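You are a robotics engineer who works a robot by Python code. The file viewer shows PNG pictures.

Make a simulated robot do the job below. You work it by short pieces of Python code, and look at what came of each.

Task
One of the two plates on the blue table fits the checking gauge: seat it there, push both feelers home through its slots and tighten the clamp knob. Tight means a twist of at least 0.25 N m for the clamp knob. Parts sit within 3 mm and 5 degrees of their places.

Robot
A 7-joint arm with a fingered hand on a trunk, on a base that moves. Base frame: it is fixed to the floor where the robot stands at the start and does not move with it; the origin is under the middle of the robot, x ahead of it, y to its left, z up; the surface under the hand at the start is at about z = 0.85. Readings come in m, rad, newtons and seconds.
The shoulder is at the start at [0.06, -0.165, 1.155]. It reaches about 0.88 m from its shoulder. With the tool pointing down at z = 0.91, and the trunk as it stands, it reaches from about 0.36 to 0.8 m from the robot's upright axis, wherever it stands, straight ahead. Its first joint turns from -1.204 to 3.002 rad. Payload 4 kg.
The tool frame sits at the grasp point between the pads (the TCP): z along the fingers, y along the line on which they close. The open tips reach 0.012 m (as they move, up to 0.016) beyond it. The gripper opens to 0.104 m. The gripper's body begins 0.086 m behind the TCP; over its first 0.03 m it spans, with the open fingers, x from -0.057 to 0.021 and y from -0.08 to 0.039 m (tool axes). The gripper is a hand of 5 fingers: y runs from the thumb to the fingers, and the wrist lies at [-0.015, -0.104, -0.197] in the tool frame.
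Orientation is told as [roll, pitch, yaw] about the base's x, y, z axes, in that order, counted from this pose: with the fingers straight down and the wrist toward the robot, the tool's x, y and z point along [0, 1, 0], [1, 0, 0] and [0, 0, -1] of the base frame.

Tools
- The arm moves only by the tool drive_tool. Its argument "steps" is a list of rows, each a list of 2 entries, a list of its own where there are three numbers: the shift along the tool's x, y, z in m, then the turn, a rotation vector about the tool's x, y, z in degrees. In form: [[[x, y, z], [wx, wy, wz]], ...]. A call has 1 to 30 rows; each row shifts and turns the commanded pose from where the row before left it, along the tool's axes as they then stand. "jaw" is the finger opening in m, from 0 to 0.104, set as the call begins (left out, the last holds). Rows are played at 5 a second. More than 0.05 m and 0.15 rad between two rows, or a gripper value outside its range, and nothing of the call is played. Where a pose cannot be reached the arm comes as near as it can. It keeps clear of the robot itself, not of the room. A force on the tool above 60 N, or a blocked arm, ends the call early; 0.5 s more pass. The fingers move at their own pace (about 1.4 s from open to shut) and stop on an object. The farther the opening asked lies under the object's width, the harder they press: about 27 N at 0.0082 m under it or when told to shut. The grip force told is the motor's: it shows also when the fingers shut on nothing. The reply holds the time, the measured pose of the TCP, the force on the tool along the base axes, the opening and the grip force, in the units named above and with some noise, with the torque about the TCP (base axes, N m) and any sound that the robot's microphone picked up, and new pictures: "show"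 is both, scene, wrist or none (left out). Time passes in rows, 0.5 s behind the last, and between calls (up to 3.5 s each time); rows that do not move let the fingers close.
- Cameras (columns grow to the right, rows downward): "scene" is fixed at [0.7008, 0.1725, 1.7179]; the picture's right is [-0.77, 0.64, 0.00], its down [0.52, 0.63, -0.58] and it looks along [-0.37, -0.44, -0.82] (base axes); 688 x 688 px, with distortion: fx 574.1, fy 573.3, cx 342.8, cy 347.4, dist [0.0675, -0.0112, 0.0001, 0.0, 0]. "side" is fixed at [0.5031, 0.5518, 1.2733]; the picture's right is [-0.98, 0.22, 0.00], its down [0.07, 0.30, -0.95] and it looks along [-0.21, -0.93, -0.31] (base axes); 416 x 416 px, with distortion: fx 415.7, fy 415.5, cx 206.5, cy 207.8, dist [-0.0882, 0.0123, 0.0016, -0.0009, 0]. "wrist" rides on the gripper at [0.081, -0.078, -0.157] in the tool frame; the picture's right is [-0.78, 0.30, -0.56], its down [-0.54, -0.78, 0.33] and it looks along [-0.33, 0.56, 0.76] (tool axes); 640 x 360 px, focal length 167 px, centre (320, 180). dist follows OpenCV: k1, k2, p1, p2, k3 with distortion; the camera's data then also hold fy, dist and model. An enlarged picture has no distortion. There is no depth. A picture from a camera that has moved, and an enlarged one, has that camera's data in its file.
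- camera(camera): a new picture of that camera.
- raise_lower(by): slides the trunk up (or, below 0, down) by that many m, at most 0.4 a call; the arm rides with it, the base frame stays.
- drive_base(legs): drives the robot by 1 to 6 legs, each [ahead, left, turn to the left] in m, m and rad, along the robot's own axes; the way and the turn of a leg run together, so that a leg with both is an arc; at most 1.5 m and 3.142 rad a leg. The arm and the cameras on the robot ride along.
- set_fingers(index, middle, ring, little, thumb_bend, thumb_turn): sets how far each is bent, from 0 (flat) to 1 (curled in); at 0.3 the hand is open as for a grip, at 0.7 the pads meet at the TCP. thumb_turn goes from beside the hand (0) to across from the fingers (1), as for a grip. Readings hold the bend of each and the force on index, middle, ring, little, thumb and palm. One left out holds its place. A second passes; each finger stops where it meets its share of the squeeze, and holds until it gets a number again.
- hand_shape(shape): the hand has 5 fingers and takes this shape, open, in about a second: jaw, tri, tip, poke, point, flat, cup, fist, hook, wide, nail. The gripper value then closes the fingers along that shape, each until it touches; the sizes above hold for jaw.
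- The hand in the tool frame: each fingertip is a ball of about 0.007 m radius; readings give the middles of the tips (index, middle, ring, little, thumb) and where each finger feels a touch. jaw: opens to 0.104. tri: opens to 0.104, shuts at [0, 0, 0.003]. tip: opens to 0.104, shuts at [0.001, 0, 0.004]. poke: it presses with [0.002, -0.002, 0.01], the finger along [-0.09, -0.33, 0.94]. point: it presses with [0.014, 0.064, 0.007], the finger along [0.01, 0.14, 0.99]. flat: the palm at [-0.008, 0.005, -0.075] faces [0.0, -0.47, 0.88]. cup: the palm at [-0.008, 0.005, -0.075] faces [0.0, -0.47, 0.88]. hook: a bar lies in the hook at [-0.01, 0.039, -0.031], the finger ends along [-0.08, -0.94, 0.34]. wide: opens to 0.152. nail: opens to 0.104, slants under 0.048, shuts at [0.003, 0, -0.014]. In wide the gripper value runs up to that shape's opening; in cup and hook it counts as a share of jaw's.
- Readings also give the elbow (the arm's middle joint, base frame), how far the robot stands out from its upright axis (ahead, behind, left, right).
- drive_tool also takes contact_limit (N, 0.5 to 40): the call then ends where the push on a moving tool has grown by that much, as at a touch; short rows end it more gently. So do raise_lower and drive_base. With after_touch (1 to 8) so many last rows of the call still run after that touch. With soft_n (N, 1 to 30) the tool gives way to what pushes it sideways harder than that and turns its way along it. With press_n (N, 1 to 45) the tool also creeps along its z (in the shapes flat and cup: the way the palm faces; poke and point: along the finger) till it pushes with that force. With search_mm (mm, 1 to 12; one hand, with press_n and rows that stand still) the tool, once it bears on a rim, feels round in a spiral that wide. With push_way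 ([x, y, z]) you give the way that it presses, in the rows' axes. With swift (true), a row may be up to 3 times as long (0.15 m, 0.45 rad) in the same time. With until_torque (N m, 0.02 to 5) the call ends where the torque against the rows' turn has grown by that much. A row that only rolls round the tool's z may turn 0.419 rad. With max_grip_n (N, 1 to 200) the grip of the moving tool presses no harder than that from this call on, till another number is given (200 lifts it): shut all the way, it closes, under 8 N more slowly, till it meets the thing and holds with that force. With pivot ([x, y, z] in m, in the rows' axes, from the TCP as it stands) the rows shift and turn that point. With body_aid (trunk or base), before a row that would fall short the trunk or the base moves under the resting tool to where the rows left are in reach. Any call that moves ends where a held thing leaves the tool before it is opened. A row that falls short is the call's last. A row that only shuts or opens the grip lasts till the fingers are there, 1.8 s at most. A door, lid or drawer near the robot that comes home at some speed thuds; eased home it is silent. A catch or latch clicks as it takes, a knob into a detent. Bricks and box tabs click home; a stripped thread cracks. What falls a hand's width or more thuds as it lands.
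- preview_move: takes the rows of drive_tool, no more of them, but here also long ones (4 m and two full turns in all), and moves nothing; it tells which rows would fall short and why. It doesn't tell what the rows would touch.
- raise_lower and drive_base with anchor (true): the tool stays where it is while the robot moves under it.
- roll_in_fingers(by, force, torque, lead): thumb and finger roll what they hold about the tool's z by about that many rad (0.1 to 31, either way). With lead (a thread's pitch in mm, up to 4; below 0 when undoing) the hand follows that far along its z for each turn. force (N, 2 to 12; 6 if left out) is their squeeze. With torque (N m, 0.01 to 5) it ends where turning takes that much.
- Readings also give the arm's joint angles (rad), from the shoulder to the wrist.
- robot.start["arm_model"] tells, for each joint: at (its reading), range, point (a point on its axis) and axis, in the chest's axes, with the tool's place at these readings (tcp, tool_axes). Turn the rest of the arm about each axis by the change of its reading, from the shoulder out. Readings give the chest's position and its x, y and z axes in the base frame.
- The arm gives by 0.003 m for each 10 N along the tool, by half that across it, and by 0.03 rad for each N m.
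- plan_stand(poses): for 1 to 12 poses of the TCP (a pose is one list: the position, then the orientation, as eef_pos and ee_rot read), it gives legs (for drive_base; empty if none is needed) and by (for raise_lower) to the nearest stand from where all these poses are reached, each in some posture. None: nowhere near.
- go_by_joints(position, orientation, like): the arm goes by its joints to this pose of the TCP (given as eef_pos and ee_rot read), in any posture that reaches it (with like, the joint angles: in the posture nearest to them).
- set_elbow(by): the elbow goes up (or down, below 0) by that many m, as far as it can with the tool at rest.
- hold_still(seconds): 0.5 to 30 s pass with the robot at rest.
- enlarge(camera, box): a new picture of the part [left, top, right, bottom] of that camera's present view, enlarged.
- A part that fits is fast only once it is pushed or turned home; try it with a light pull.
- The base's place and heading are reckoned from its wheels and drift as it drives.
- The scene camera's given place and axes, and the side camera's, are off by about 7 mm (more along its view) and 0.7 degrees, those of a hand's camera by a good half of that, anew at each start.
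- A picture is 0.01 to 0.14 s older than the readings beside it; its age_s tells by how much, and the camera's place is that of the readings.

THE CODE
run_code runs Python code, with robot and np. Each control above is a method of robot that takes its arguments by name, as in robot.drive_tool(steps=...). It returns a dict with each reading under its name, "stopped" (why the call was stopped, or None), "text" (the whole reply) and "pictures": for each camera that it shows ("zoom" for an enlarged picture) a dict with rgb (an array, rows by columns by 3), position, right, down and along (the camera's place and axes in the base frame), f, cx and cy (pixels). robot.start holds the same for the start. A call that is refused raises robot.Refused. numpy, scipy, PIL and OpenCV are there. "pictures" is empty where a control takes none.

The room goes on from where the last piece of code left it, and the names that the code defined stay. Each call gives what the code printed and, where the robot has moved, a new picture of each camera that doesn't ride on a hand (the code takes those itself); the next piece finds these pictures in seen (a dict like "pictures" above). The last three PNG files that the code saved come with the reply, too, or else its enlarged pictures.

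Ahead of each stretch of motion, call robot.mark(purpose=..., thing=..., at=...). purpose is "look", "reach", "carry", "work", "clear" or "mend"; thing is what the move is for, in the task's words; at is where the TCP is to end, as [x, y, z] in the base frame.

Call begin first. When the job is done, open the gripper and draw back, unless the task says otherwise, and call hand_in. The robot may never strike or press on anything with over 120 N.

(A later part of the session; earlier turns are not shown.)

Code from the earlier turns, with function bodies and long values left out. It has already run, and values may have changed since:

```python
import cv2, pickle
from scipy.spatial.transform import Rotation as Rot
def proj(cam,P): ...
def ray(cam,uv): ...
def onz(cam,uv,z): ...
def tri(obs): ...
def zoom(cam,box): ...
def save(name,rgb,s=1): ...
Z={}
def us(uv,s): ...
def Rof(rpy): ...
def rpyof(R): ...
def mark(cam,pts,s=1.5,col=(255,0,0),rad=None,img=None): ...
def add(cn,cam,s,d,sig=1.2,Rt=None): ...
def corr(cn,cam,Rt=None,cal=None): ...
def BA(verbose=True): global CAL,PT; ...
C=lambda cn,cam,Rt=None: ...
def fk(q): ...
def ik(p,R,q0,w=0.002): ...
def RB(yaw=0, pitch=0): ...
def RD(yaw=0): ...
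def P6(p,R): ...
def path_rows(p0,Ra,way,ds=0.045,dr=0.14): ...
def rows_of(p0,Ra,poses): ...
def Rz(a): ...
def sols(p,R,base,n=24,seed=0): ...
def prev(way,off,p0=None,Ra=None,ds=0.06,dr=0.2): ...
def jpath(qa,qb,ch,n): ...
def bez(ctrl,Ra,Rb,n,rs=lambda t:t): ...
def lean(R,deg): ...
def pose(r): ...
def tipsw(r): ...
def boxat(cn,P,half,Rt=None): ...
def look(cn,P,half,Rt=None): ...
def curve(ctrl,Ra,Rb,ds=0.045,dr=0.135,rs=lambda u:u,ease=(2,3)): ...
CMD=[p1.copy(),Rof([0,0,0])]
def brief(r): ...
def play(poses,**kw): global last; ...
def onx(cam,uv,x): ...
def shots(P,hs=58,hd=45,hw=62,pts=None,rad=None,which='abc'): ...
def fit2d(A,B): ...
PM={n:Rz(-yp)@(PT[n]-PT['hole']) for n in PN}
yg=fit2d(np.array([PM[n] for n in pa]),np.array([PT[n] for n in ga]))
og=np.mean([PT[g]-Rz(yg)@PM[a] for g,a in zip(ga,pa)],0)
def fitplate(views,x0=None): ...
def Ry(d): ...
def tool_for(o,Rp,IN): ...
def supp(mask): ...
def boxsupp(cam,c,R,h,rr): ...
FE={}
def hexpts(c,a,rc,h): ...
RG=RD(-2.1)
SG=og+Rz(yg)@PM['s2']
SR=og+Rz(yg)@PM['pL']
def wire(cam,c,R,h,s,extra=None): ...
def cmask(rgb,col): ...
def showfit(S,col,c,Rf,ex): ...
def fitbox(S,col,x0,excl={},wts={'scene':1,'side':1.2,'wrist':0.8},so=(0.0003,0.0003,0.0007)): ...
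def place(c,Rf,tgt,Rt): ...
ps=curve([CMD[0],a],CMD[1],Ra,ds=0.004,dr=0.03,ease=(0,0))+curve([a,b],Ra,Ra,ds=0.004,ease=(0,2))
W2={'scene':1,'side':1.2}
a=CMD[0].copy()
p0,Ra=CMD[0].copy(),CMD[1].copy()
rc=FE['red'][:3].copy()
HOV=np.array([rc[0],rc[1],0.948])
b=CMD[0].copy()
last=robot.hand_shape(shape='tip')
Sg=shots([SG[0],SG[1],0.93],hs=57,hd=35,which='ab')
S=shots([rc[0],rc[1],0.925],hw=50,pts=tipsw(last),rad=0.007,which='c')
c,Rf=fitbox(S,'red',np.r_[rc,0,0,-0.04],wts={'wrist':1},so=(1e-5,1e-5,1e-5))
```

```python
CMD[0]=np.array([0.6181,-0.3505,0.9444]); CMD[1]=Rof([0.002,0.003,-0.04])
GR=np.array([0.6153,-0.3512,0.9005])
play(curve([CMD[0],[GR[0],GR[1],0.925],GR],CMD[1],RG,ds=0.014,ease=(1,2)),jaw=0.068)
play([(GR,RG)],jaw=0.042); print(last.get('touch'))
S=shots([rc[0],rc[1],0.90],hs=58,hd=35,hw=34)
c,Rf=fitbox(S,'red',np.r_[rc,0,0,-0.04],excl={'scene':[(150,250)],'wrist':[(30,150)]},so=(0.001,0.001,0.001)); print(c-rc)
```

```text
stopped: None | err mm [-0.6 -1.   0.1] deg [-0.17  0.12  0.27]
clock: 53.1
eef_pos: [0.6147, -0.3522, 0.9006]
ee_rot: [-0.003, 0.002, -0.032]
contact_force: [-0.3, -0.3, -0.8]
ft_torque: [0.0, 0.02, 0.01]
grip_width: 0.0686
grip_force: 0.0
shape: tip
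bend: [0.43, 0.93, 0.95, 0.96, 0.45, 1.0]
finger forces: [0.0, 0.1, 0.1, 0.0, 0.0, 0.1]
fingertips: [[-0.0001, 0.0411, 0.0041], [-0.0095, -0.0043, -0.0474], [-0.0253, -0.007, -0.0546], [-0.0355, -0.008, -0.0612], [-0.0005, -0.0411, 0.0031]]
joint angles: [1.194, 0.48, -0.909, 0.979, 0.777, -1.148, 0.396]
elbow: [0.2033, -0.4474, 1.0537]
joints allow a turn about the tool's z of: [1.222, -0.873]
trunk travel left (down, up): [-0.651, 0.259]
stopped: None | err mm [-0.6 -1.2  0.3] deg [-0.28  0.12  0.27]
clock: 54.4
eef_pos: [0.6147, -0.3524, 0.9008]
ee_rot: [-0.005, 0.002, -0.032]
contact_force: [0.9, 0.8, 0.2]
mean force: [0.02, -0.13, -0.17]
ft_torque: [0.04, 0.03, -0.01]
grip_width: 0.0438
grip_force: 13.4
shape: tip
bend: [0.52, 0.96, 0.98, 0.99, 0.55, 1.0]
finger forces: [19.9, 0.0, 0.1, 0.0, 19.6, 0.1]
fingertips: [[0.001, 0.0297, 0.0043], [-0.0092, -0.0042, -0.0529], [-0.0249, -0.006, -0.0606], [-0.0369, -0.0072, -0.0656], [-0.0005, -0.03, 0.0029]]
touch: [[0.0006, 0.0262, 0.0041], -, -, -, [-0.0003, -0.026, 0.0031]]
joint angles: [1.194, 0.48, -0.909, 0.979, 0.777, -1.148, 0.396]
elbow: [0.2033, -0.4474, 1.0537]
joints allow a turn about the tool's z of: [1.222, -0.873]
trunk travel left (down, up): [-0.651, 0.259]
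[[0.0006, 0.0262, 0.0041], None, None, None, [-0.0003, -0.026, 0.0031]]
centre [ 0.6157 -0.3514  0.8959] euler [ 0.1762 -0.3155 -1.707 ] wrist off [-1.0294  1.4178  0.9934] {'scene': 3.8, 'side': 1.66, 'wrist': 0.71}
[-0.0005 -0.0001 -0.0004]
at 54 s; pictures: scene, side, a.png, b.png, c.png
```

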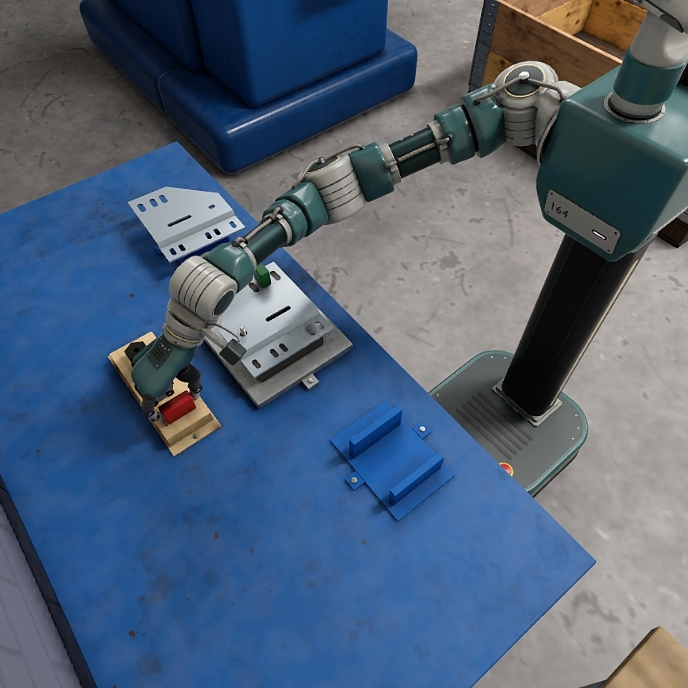

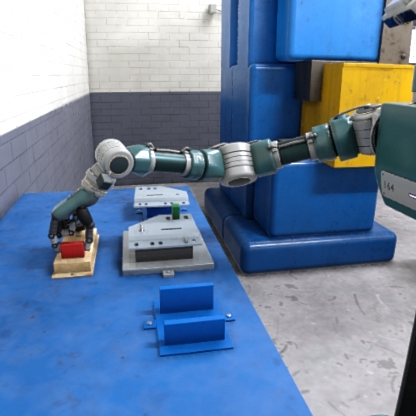

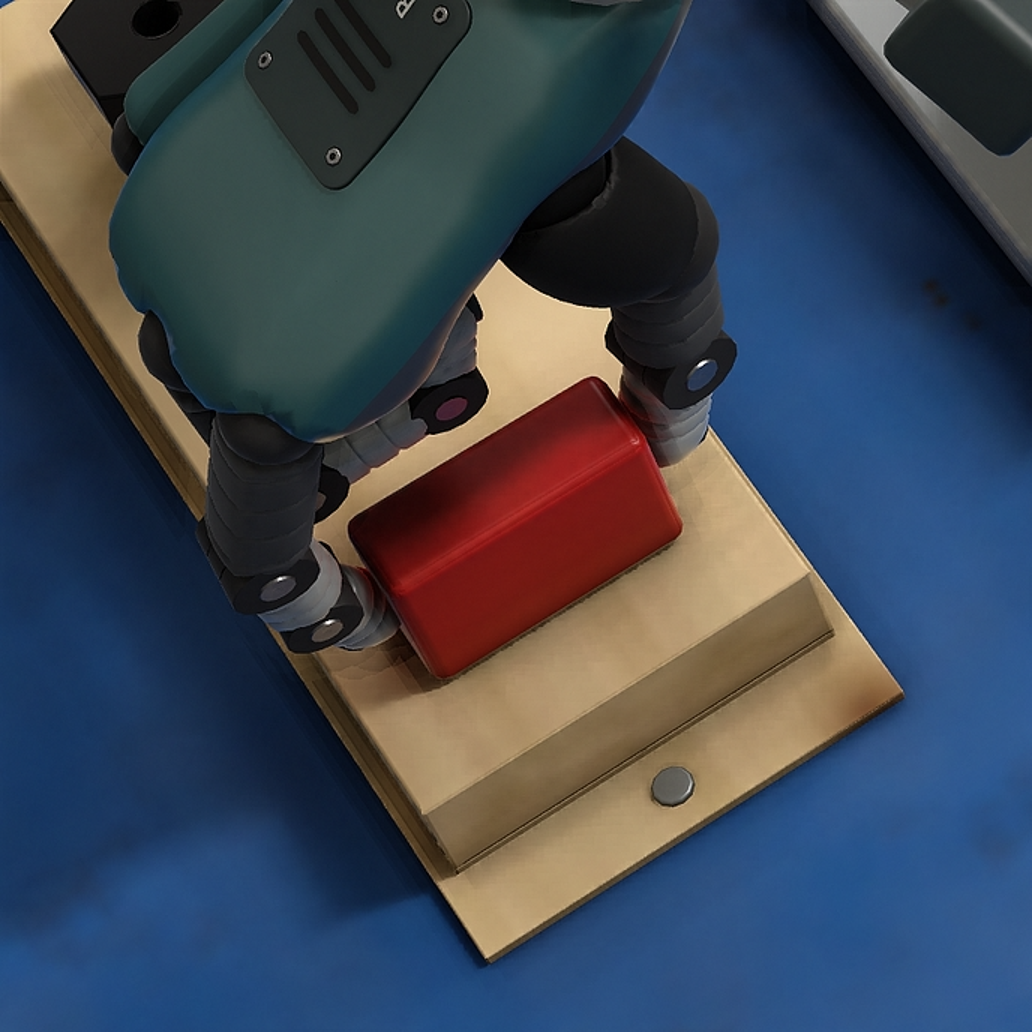

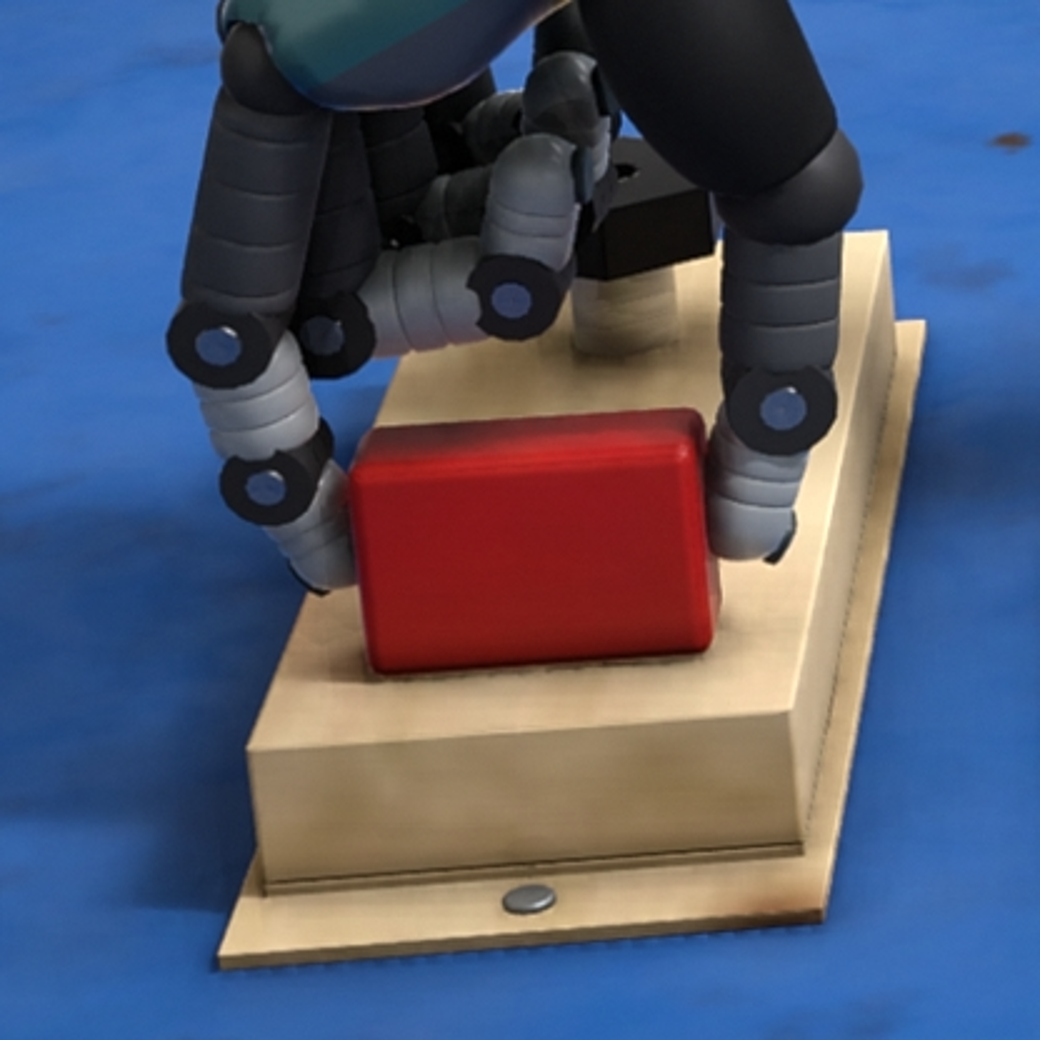

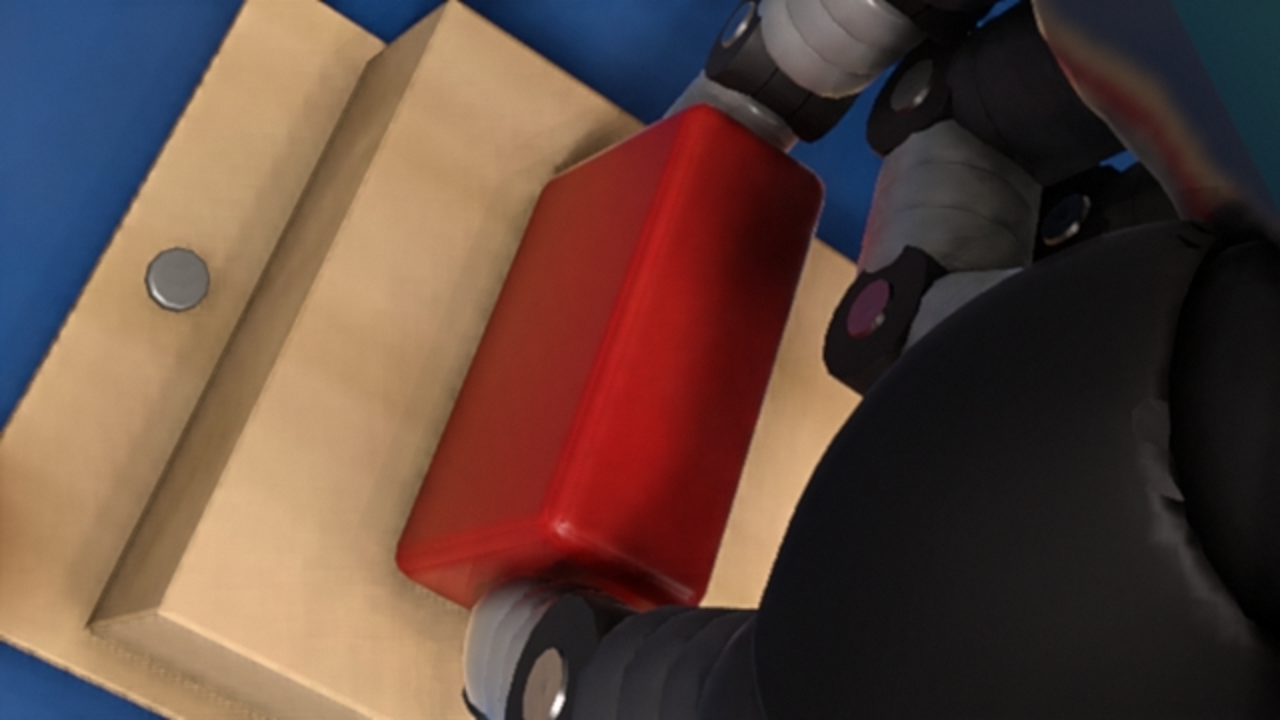

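```python
Sr0=S; c_r0=c.copy()
p0=CMD[0].copy()
up=[(p0+[0,0,z],RG) for z in (0.002,0.006,0.012,0.020,0.030,0.044)]
HR=np.array([SR[0]-0.0006,SR[1],0.969])
ps=up+curve([up[-1][0],up[-1][0]+[0,0,0.065],[0.50,-0.38,1.0],[HR[0],HR[1],1.025],HR],RG,RG,ds=0.032,ease=(1,3))
print([np.round(p,3).tolist() for p,R in ps])
robot.mark(purpose='carry',thing='red feeler',at=[SR[0],SR[1],0.936])
play(ps+[ps[-1]]); print(last.get('touch'))
S=shots([SR[0],SR[1],0.94],hs=57,hd=35,hw=40)
```

```text
[[0.615, -0.351, 0.902], [0.615, -0.351, 0.906], [0.615, -0.351, 0.912], [0.615, -0.351, 0.92], [0.615, -0.351, 0.93], [0.615, -0.351, 0.944], [0.613, -0.352, 0.96], [0.592, -0.357, 0.981], [0.564, -0.362, 0.993], [0.534, -0.368, 0.999], [0.504, -0.374, 1.003], [0.474, -0.379, 1.005], [0.443, -0.383, 1.004], [0.413, -0.387, 0.999], [0.393, -0.39, 0.989], [0.385, -0.391, 0.977], [0.384, -0.391, 0.969]]
stopped: None | err mm [-1.6 -1.9 -0.2] deg [-0.17  0.12  0.27]
clock: 58.2
eef_pos: [0.3821, -0.3927, 0.9688]
ee_rot: [-0.003, 0.002, -0.032]
contact_force: [-0.9, 0.4, -0.7]
ft_torque: [-0.02, 0.0, -0.01]
grip_width: 0.0454
grip_force: 10.9
shape: tip
bend: [0.52, 1.0, 1.0, 1.0, 0.53, 1.0]
finger forces: [10.8, 0.0, 0.1, 0.0, 10.9, 0.1]
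fingertips: [[-0.0003, 0.0289, 0.0029], [-0.0087, -0.0027, -0.0595], [-0.0241, -0.0034, -0.065], [-0.0374, -0.0046, -0.0705], [-0.001, -0.0325, 0.0029]]
touch: [[0.0, 0.0261, 0.0043], -, -, -, [-0.0006, -0.0261, 0.0032]]
joint angles: [0.948, 1.121, -0.777, 2.049, 0.963, -1.431, 0.791]
elbow: [0.0466, -0.6038, 1.0729]
joints allow a turn about the tool's z of: [2.269, -3.491]
trunk travel left (down, up): [-0.651, 0.259]
[[0.0, 0.0261, 0.0043], None, None, None, [-0.0006, -0.0261, 0.0032]]
at 58 s; pictures: scene, side, a.png, b.png, c.png
```

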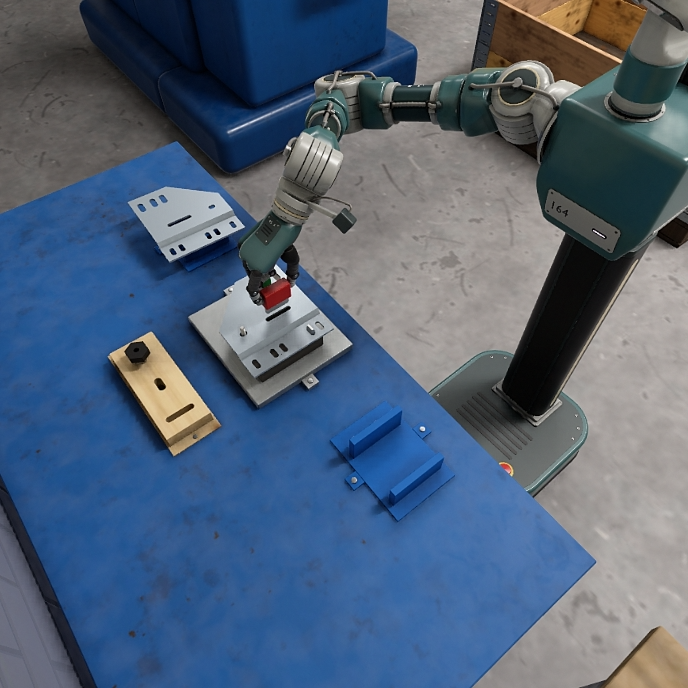

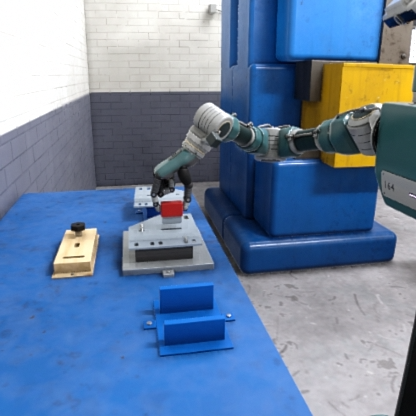

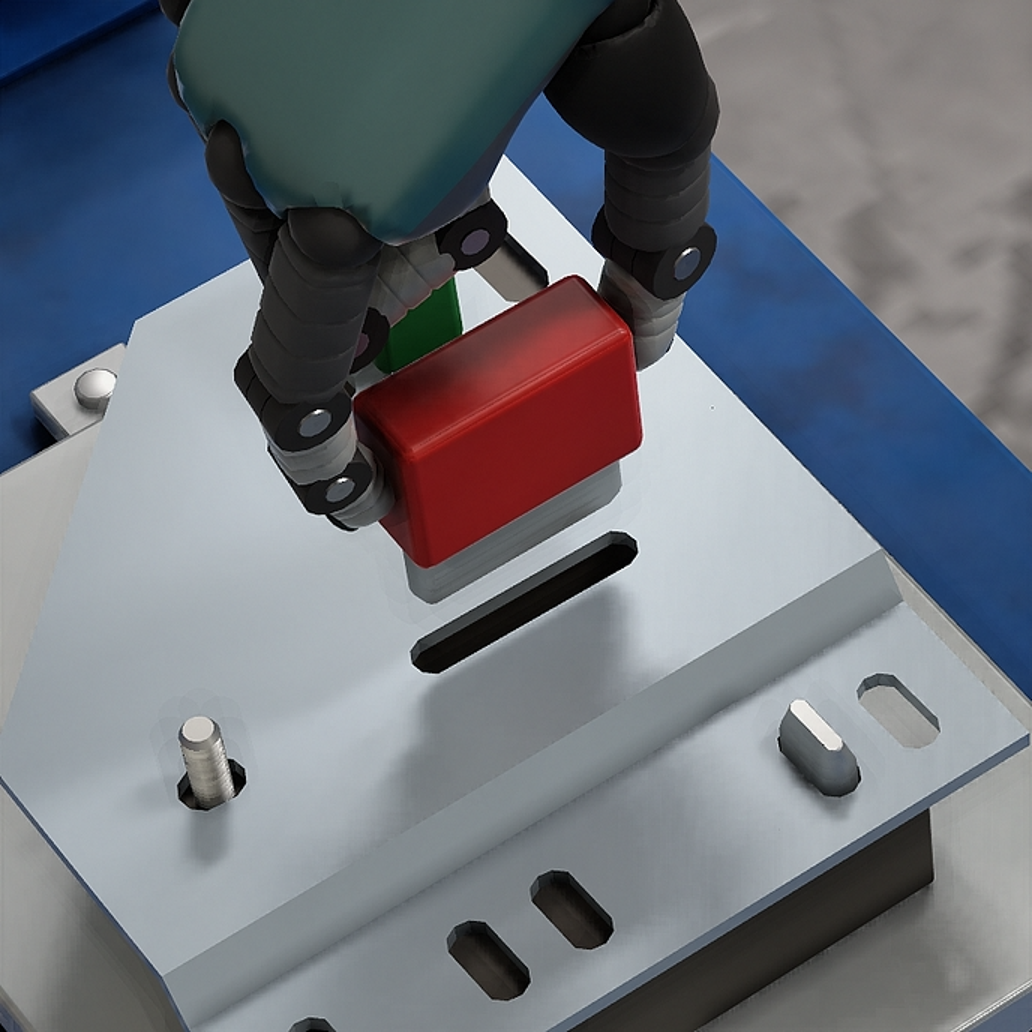

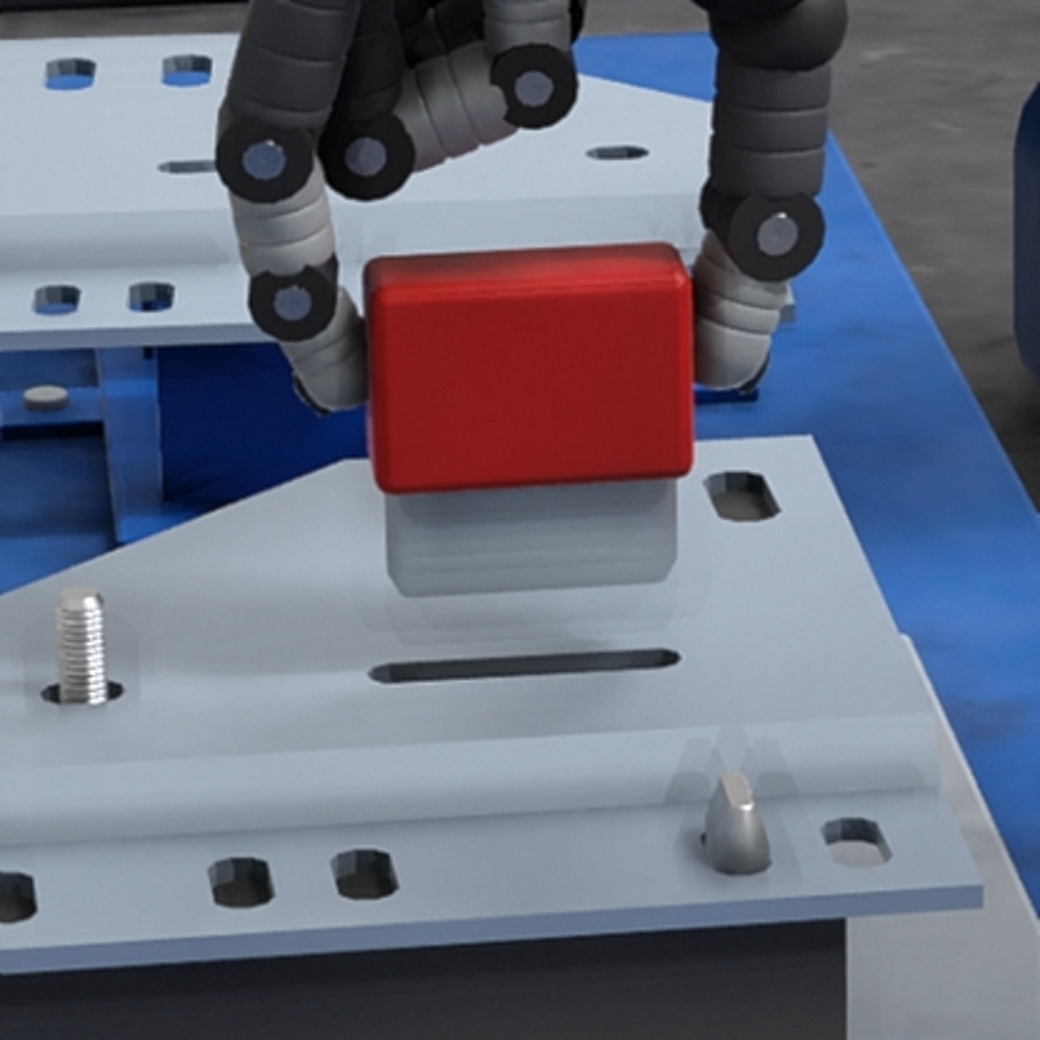

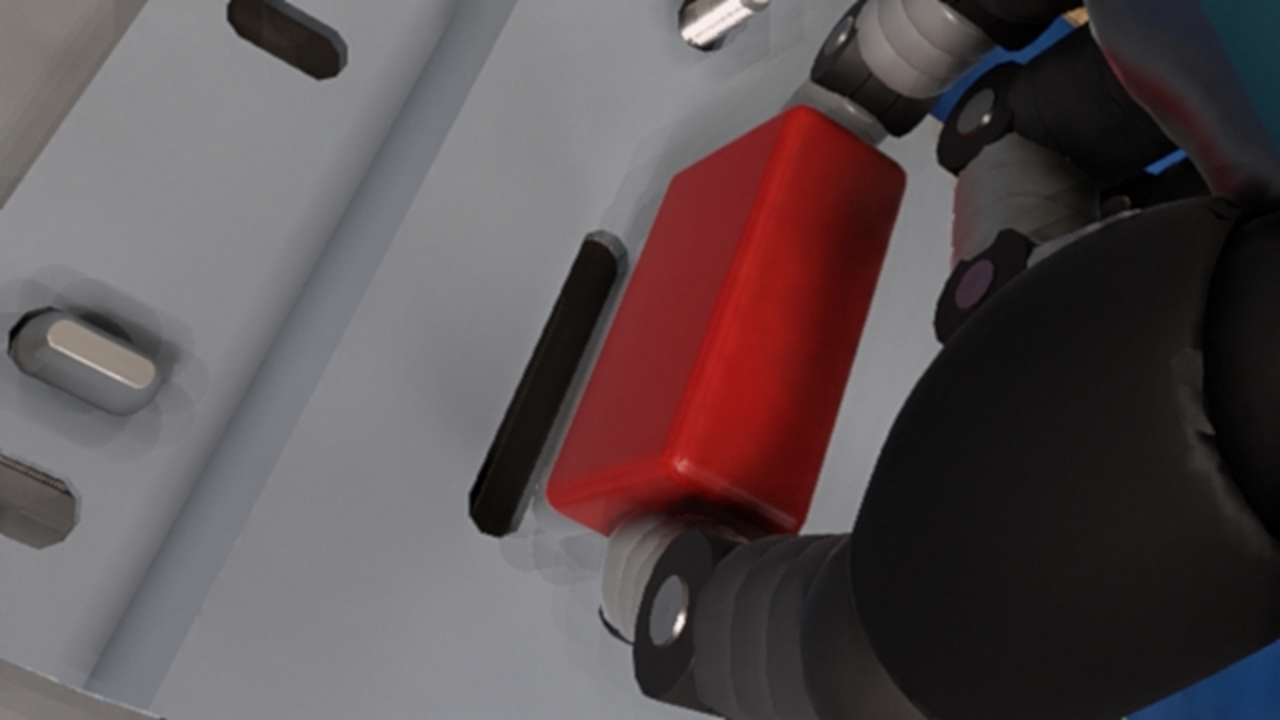

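```python
e1=onz(S['wrist'],us((610,232),2),0.914); e2=onz(S['wrist'],us((486,535),2),0.914)
dw=(e1+e2)/2-SR; print(dw*1000,np.linalg.norm(e1-e2),np.degrees(np.arctan2(*(e1-e2)[[1,0]])),'f3',(onz(S['wrist'],us((287,36),2),0.9039)-(og+Rz(yg)@PM['f3']))*1000)
print('scene slot centre',(onz(S['scene'],us((415,665),1.5),0.914)+onz(S['scene'],us((634,540),1.5),0.914))/2-SR)
S['wrist']['position']=S['wrist']['position']-dw
c,Rf=fitbox(S,'red',np.r_[SR[0],SR[1],0.965,0,0,-0.04],excl={'scene':[(140,250)],'wrist':[(20,140)]})
tip=c+Rf@[0,0,-0.0176-0.020]; print('tip',tip,'slot',SR)
ex=np.array([tip+Rf@[d,0,0] for d in(-0.02,0,0.02)]+[SR+Rz(yg)@[d,0,0] for d in (-0.025,0,0.025)])
showfit(S,'red',c,Rf,ex)
print('blade lower edge by triangulation',[tri([(S['scene'],us(a,1.5)),(S['side'],us(b,2.5))]) for a,b in [((432,603),(408,596)),((612,500),(660,582))]])
```

```text
[1.5702 1.6515 0.    ] 0.05184301386744217 -1.319183291010101 f3 [1.4659 1.7743 0.    ]
scene slot centre [0.0002 0.0006 0.    ]
centre [ 0.3822 -0.3925  0.9646] euler [-2.2621 -0.3783 -1.7541] wrist off [-0.1479  0.305   0.3859] {'scene': 0.72, 'side': 1.17, 'wrist': 0.4}
tip [ 0.3824 -0.394   0.9271] slot [ 0.3843 -0.3908  0.914 ]
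blade lower edge by triangulation [(array([ 0.4032, -0.3928,  0.9267]), [0.00011207629077430022, 0.00011207629077438594]), (array([ 0.3617, -0.3907,  0.9269]), [0.00011759585973888156, 0.00011759585973879967])]
at 58 s; pictures: a.png, b.png, c.png
```

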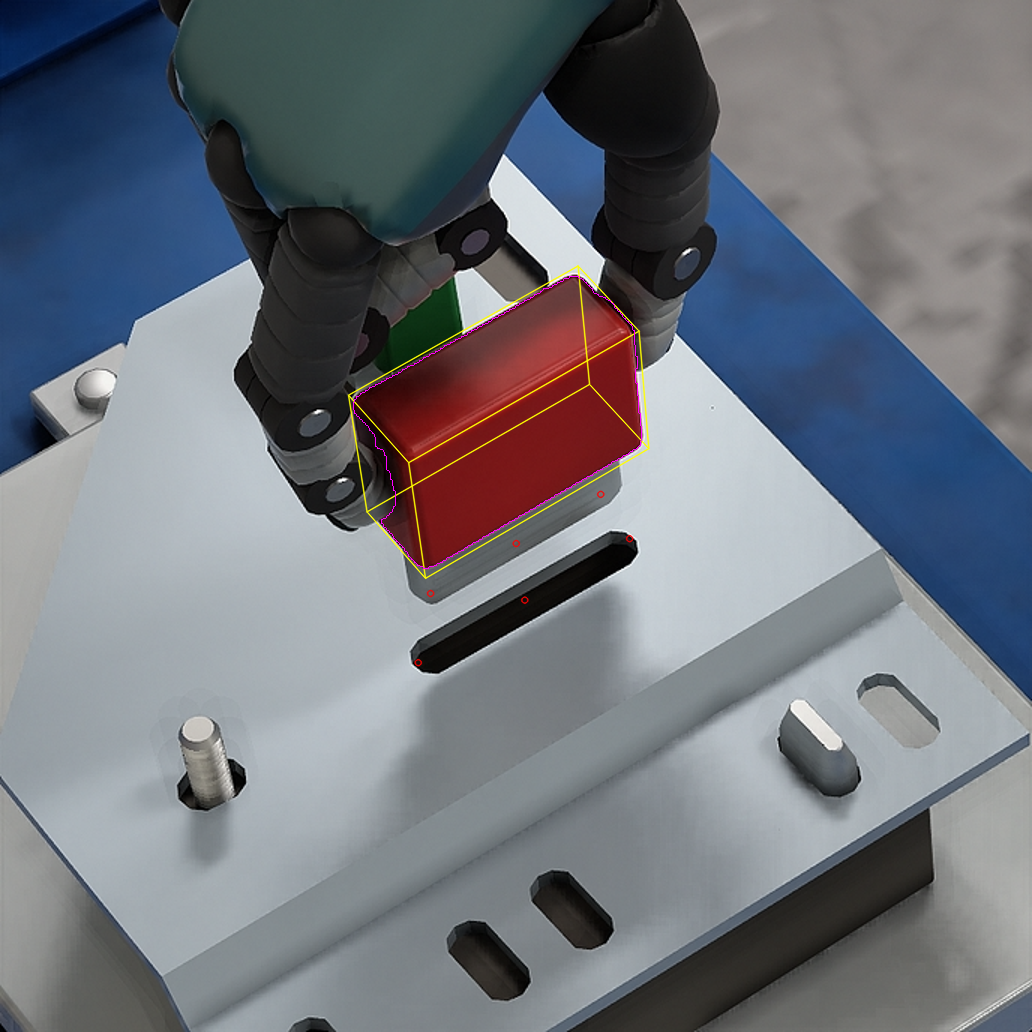

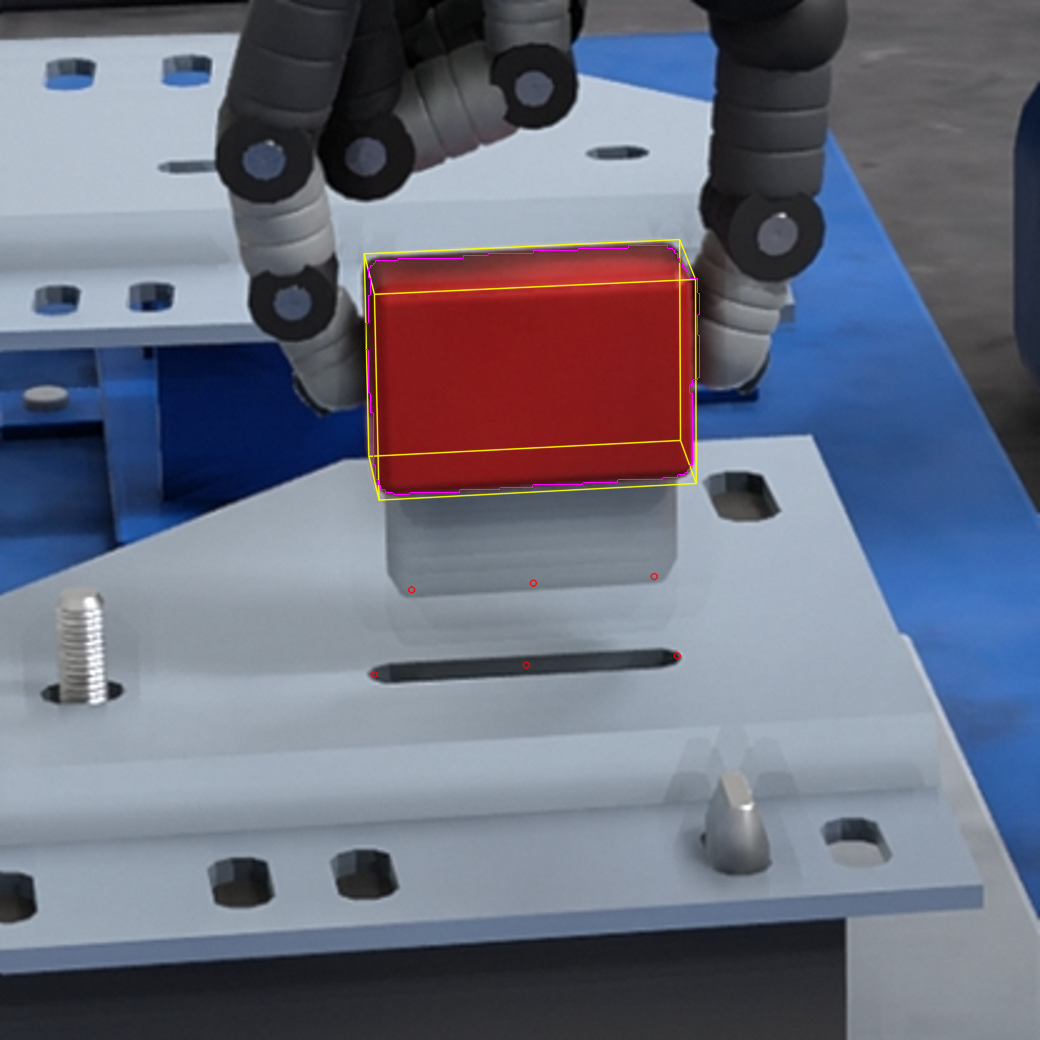

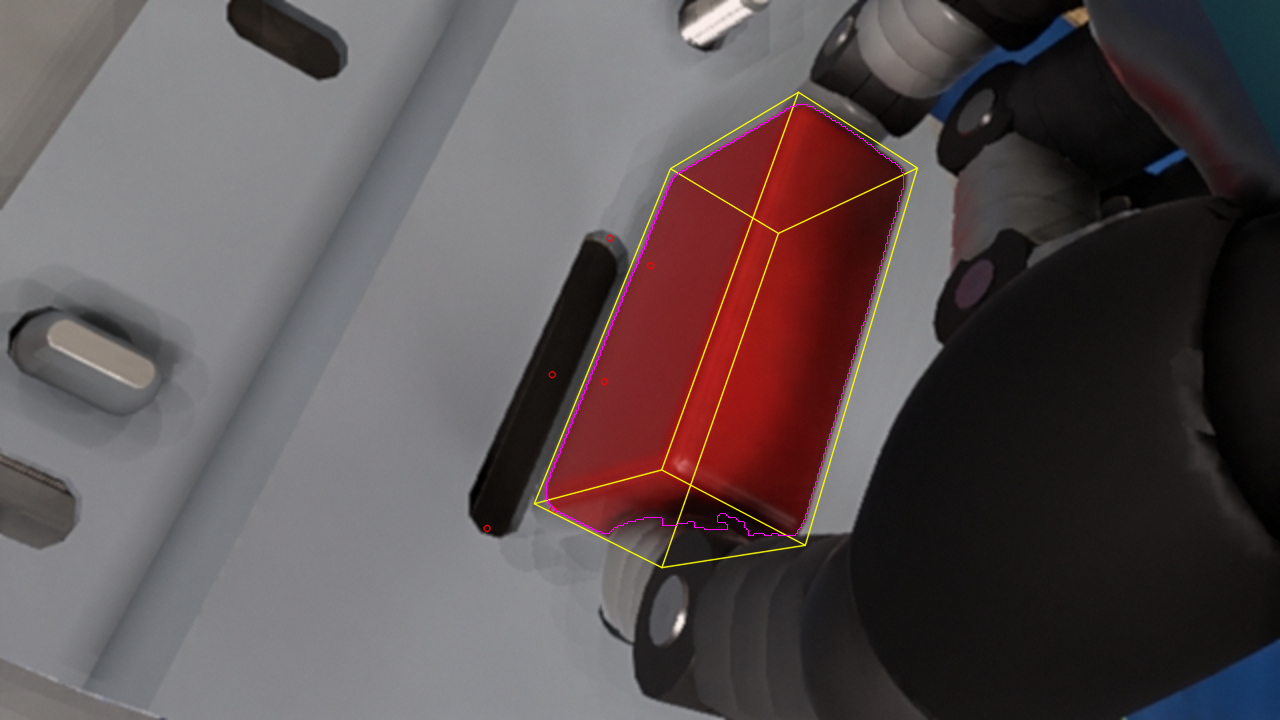

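```python
a,Ra=place(c,Rf,[SR[0],SR[1]+0.0001,0.957],Rz(yg)); print(a-CMD[0])
b=a+[0,0,-0.034]
robot.mark(purpose='work',thing='red feeler',at=(a+[0,0,-0.0255]).tolist())
ps=curve([CMD[0],a],CMD[1],Ra,ds=0.004,dr=0.03,ease=(0,0))+curve([a,b],Ra,Ra,ds=0.004,ease=(0,3))
play(ps,contact_limit=9); print(last.get('touch'))
S=shots([SR[0],SR[1],0.93],hs=57,hd=35,hw=40)
c,Rf=fitbox(S,'red',np.r_[SR[0],SR[1],0.932,0,0,-0.04],excl={'scene':[(140,250)],'wrist':[(20,140)]},so=(0.002,0.002,0.001)); print('bottom',c[2]-FE['red'][6])
```

```text
[ 0.0021  0.0016 -0.0076]
stopped: stopped in row 13: the force on the tool changed by as much as was asked; the commanded pose now lies on the row's line, as far along as the tool got | err mm [-2.  -2.5  9. ] deg [-0.15 -0.27  0.08]
clock: 61.2
eef_pos: [0.3838, -0.3917, 0.9364]
ee_rot: [0.037, 0.002, -0.041]
contact_force: [0.4, 0.9, 1.7]
ft_torque: [0.0, -0.07, 0.05]
grip_width: 0.0451
grip_force: 12.9
shape: tip
bend: [0.52, 1.0, 1.0, 1.0, 0.53, 1.0]
finger forces: [12.8, 0.0, 0.0, 0.0, 12.6, 0.0]
fingertips: [[-0.0003, 0.0289, 0.0029], [-0.0087, -0.0027, -0.0595], [-0.0241, -0.0034, -0.065], [-0.0374, -0.0046, -0.0705], [-0.0011, -0.0307, 0.0027]]
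touch: [[-0.0002, 0.0264, 0.0039], -, -, -, [-0.0014, -0.0253, 0.0037]]
joint angles: [0.862, 1.129, -0.782, 2.03, 0.93, -1.328, 0.815]
elbow: [0.0369, -0.6082, 1.0639]
joints allow a turn about the tool's z of: [2.269, -3.491]
trunk travel left (down, up): [-0.651, 0.259]
stopped in row 13: the force on the tool changed by as much as was asked; the commanded pose now lies on the row's line, as far along as the tool got
[[-0.0002, 0.0264, 0.0039], None, None, None, [-0.0014, -0.0253, 0.0037]]
centre [ 0.3853 -0.3908  0.932 ] euler [-0.621  -0.9935 -0.7174] wrist off [-1.0184  0.7517  1.4881] {'scene': 0.52, 'side': 1.04, 'wrist': 0.43}
bottom 0.9144295004555536
at 61 s; pictures: scene, side, a.png, b.png, c.png
```

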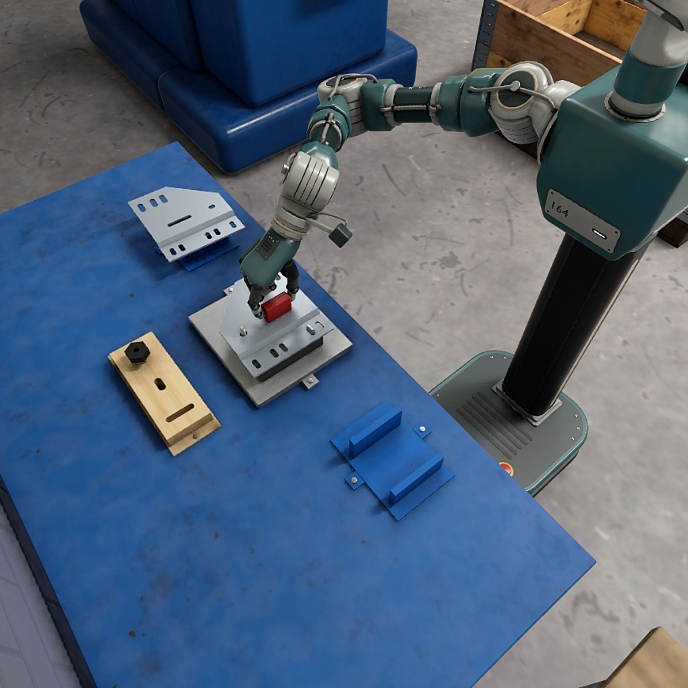

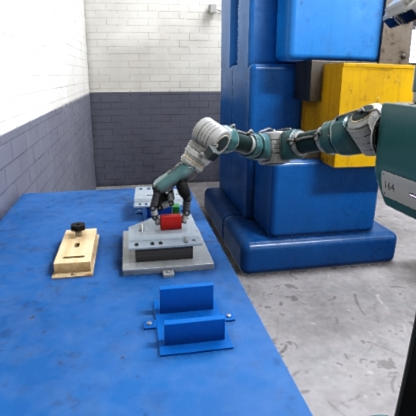

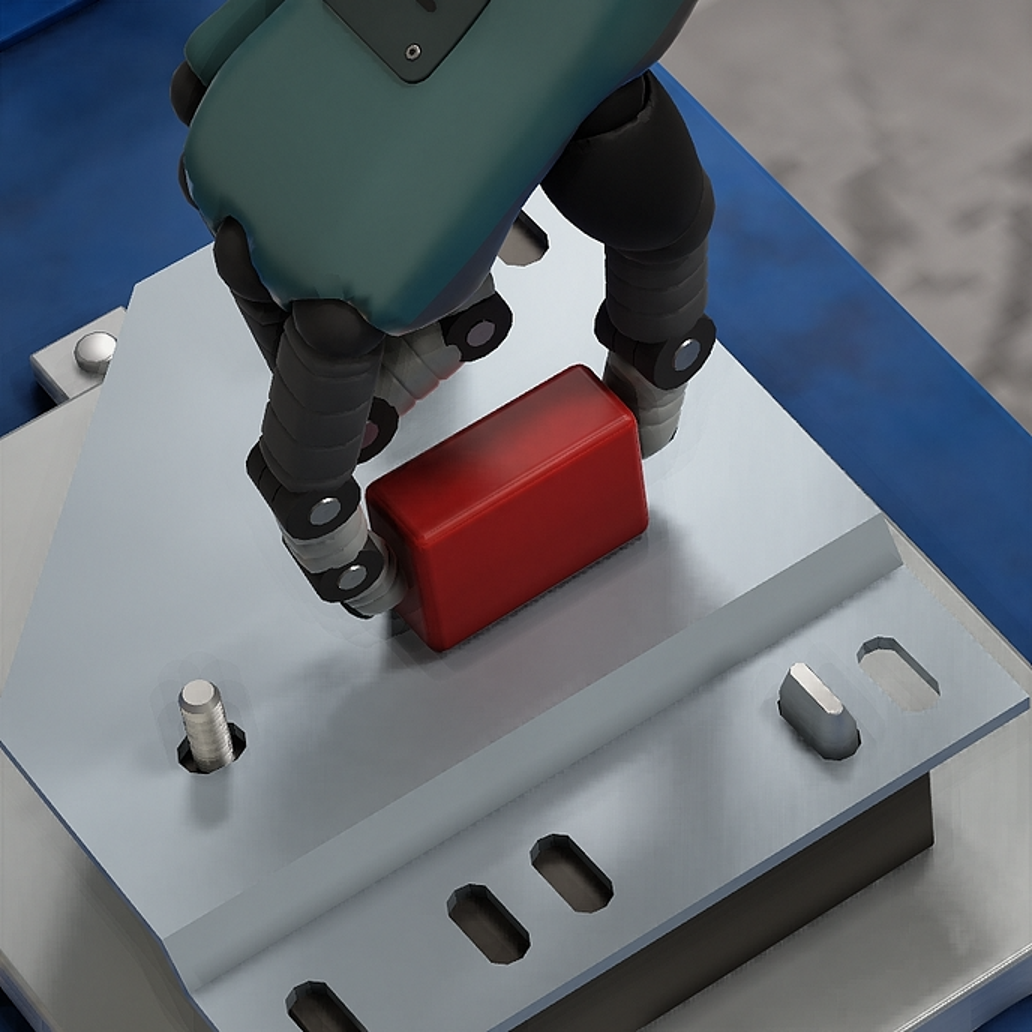

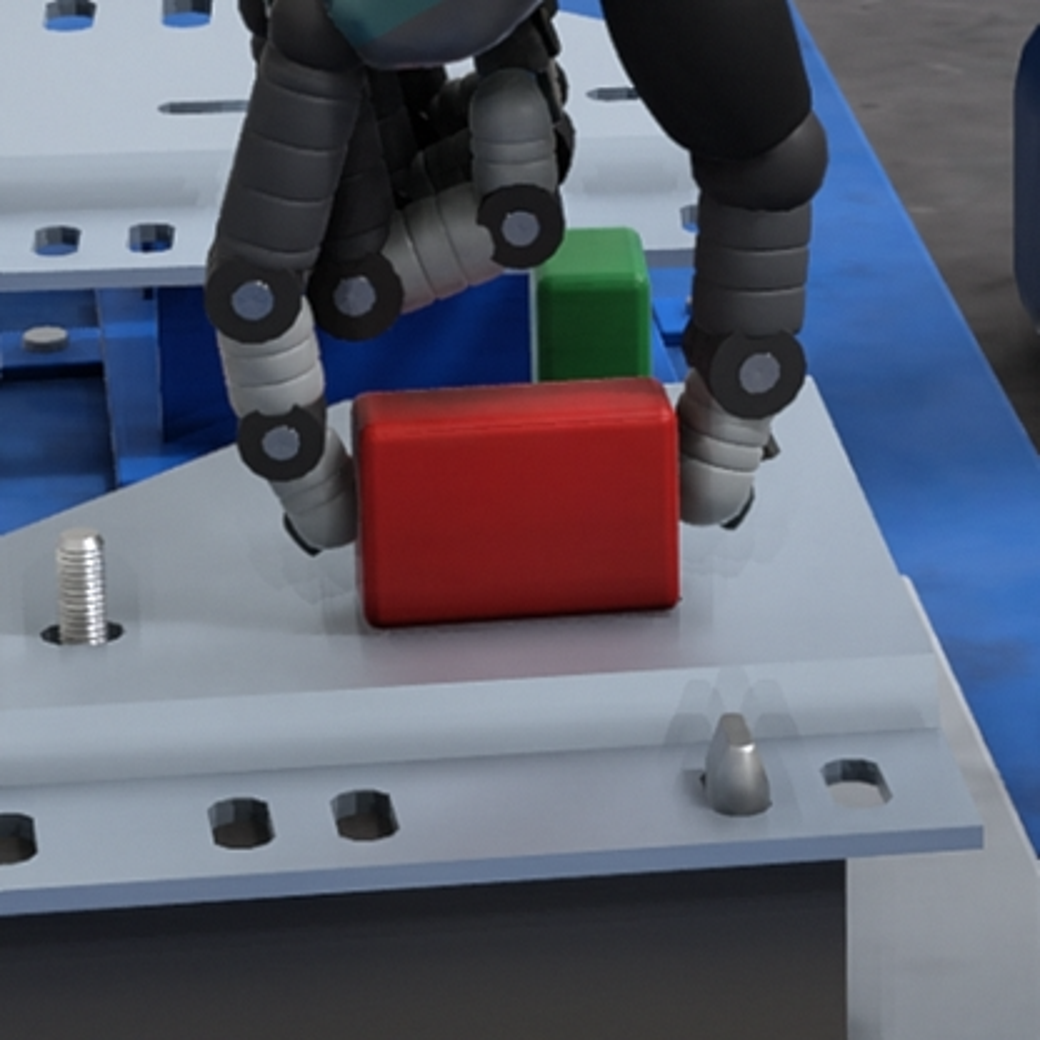

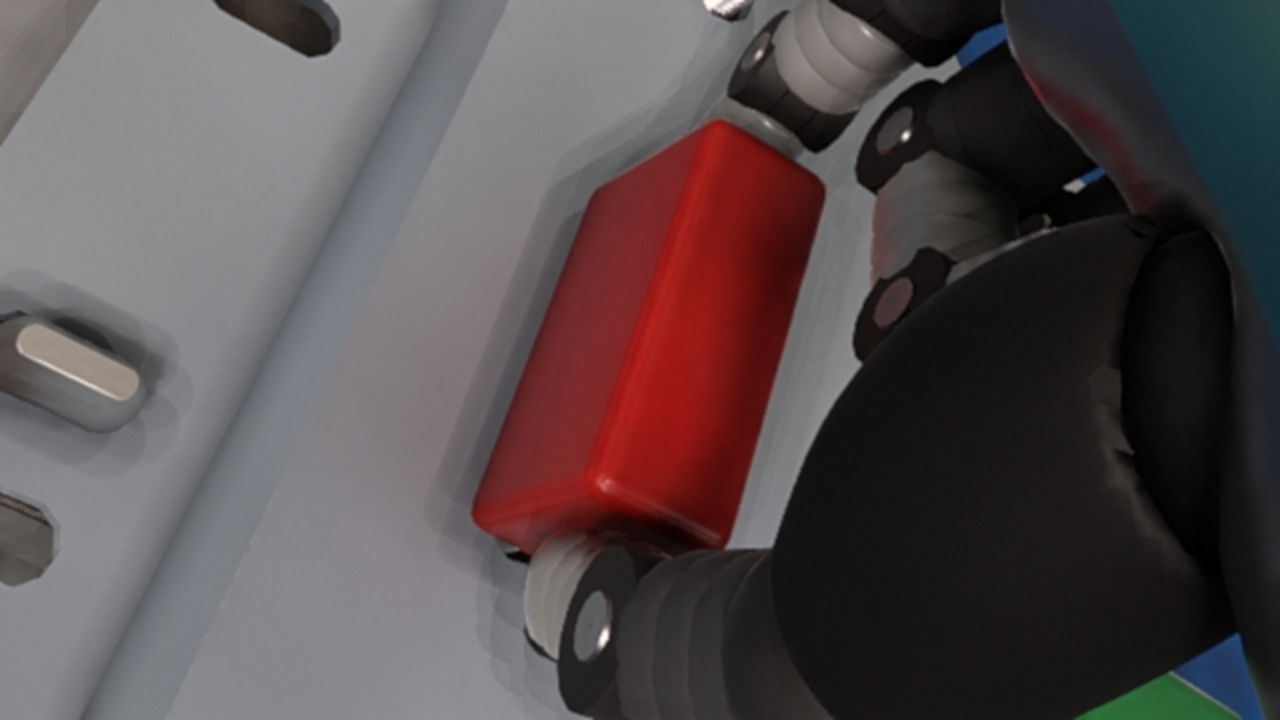

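```python
rs_=C('scene',Z['r2_sc']); rd_=C('side',Z['r2_sd'])
A_=[(281,186),(387,174),(437,244),(380,322),(272,333),(221,266)]; B_=[(566,260),(661,272),(650,318),(544,338),(441,324),(455,286)]
H=np.array([tri([(rs_,us(a,1.5)),(rd_,us(b,2.5))])[0] for a,b in zip(A_,B_)]); print(H)
kc=H.mean(0); d=H-kc; ang=np.arctan2(d[:,1],d[:,0]); a0=np.angle(np.exp(6j*ang).mean())/6
print('centre',kc,'corner radius',np.linalg.norm(d[:,:2],axis=1).mean(),'corner angle',np.degrees(a0))
print('hex bottom',tri([(rs_,us((454,279),1.5)),(rd_,us((658,380),2.5))]))
z=look('side',[og[0],og[1],0.923],34); cz=C('side',z)
u0,v0=proj(cz,[og[0],og[1]+0.004,0.9290])[0]; u1,v1=proj(cz,[og[0],og[1]+0.004,0.9155])[0]
prof=z['rgb'][int(v0):int(v1),int(u0)-4:int(u0)+5].astype(float).mean((1,2)); prof-=cv2.GaussianBlur(prof[:,None],(0,0),2)[:,0]
mm=13.5/(v1-v0); P_=np.linspace(0.9,3,400); sp=[abs((prof*np.exp(2j*np.pi*np.arange(len(prof))*mm/q)).sum()) for q in P_]; print('pitch mm',P_[np.argmax(sp)])
z2=look('scene',[og[0],og[1],0.923],57); uv=proj(C('scene',z2),[og[0],og[1],0.923])[0].astype(int)
save('a.png',z2['rgb'][uv[1]-60:uv[1]+60,uv[0]-60:uv[0]+60],6); save('b.png',z['rgb'][int(v0)-30:int(v0)+70,int(u0)-50:int(u0)+50],8)
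```

```text
[[ 0.6121 -0.5046  0.9088]
 [ 0.5954 -0.4937  0.9093]
 [ 0.5961 -0.474   0.9081]
 [ 0.6129 -0.4644  0.9092]
 [ 0.6299 -0.4749  0.9093]
 [ 0.6297 -0.4954  0.9087]]
centre [ 0.6127 -0.4845  0.9089] corner radius 0.019899070507037552 corner angle 28.357896365713987
hex bottom (array([ 0.596 , -0.4738,  0.8968]), [7.942595338578501e-05, 7.9425953385969e-05])
pitch mm 1.2526315789473683
at 61 s; pictures: a.png, b.png
```

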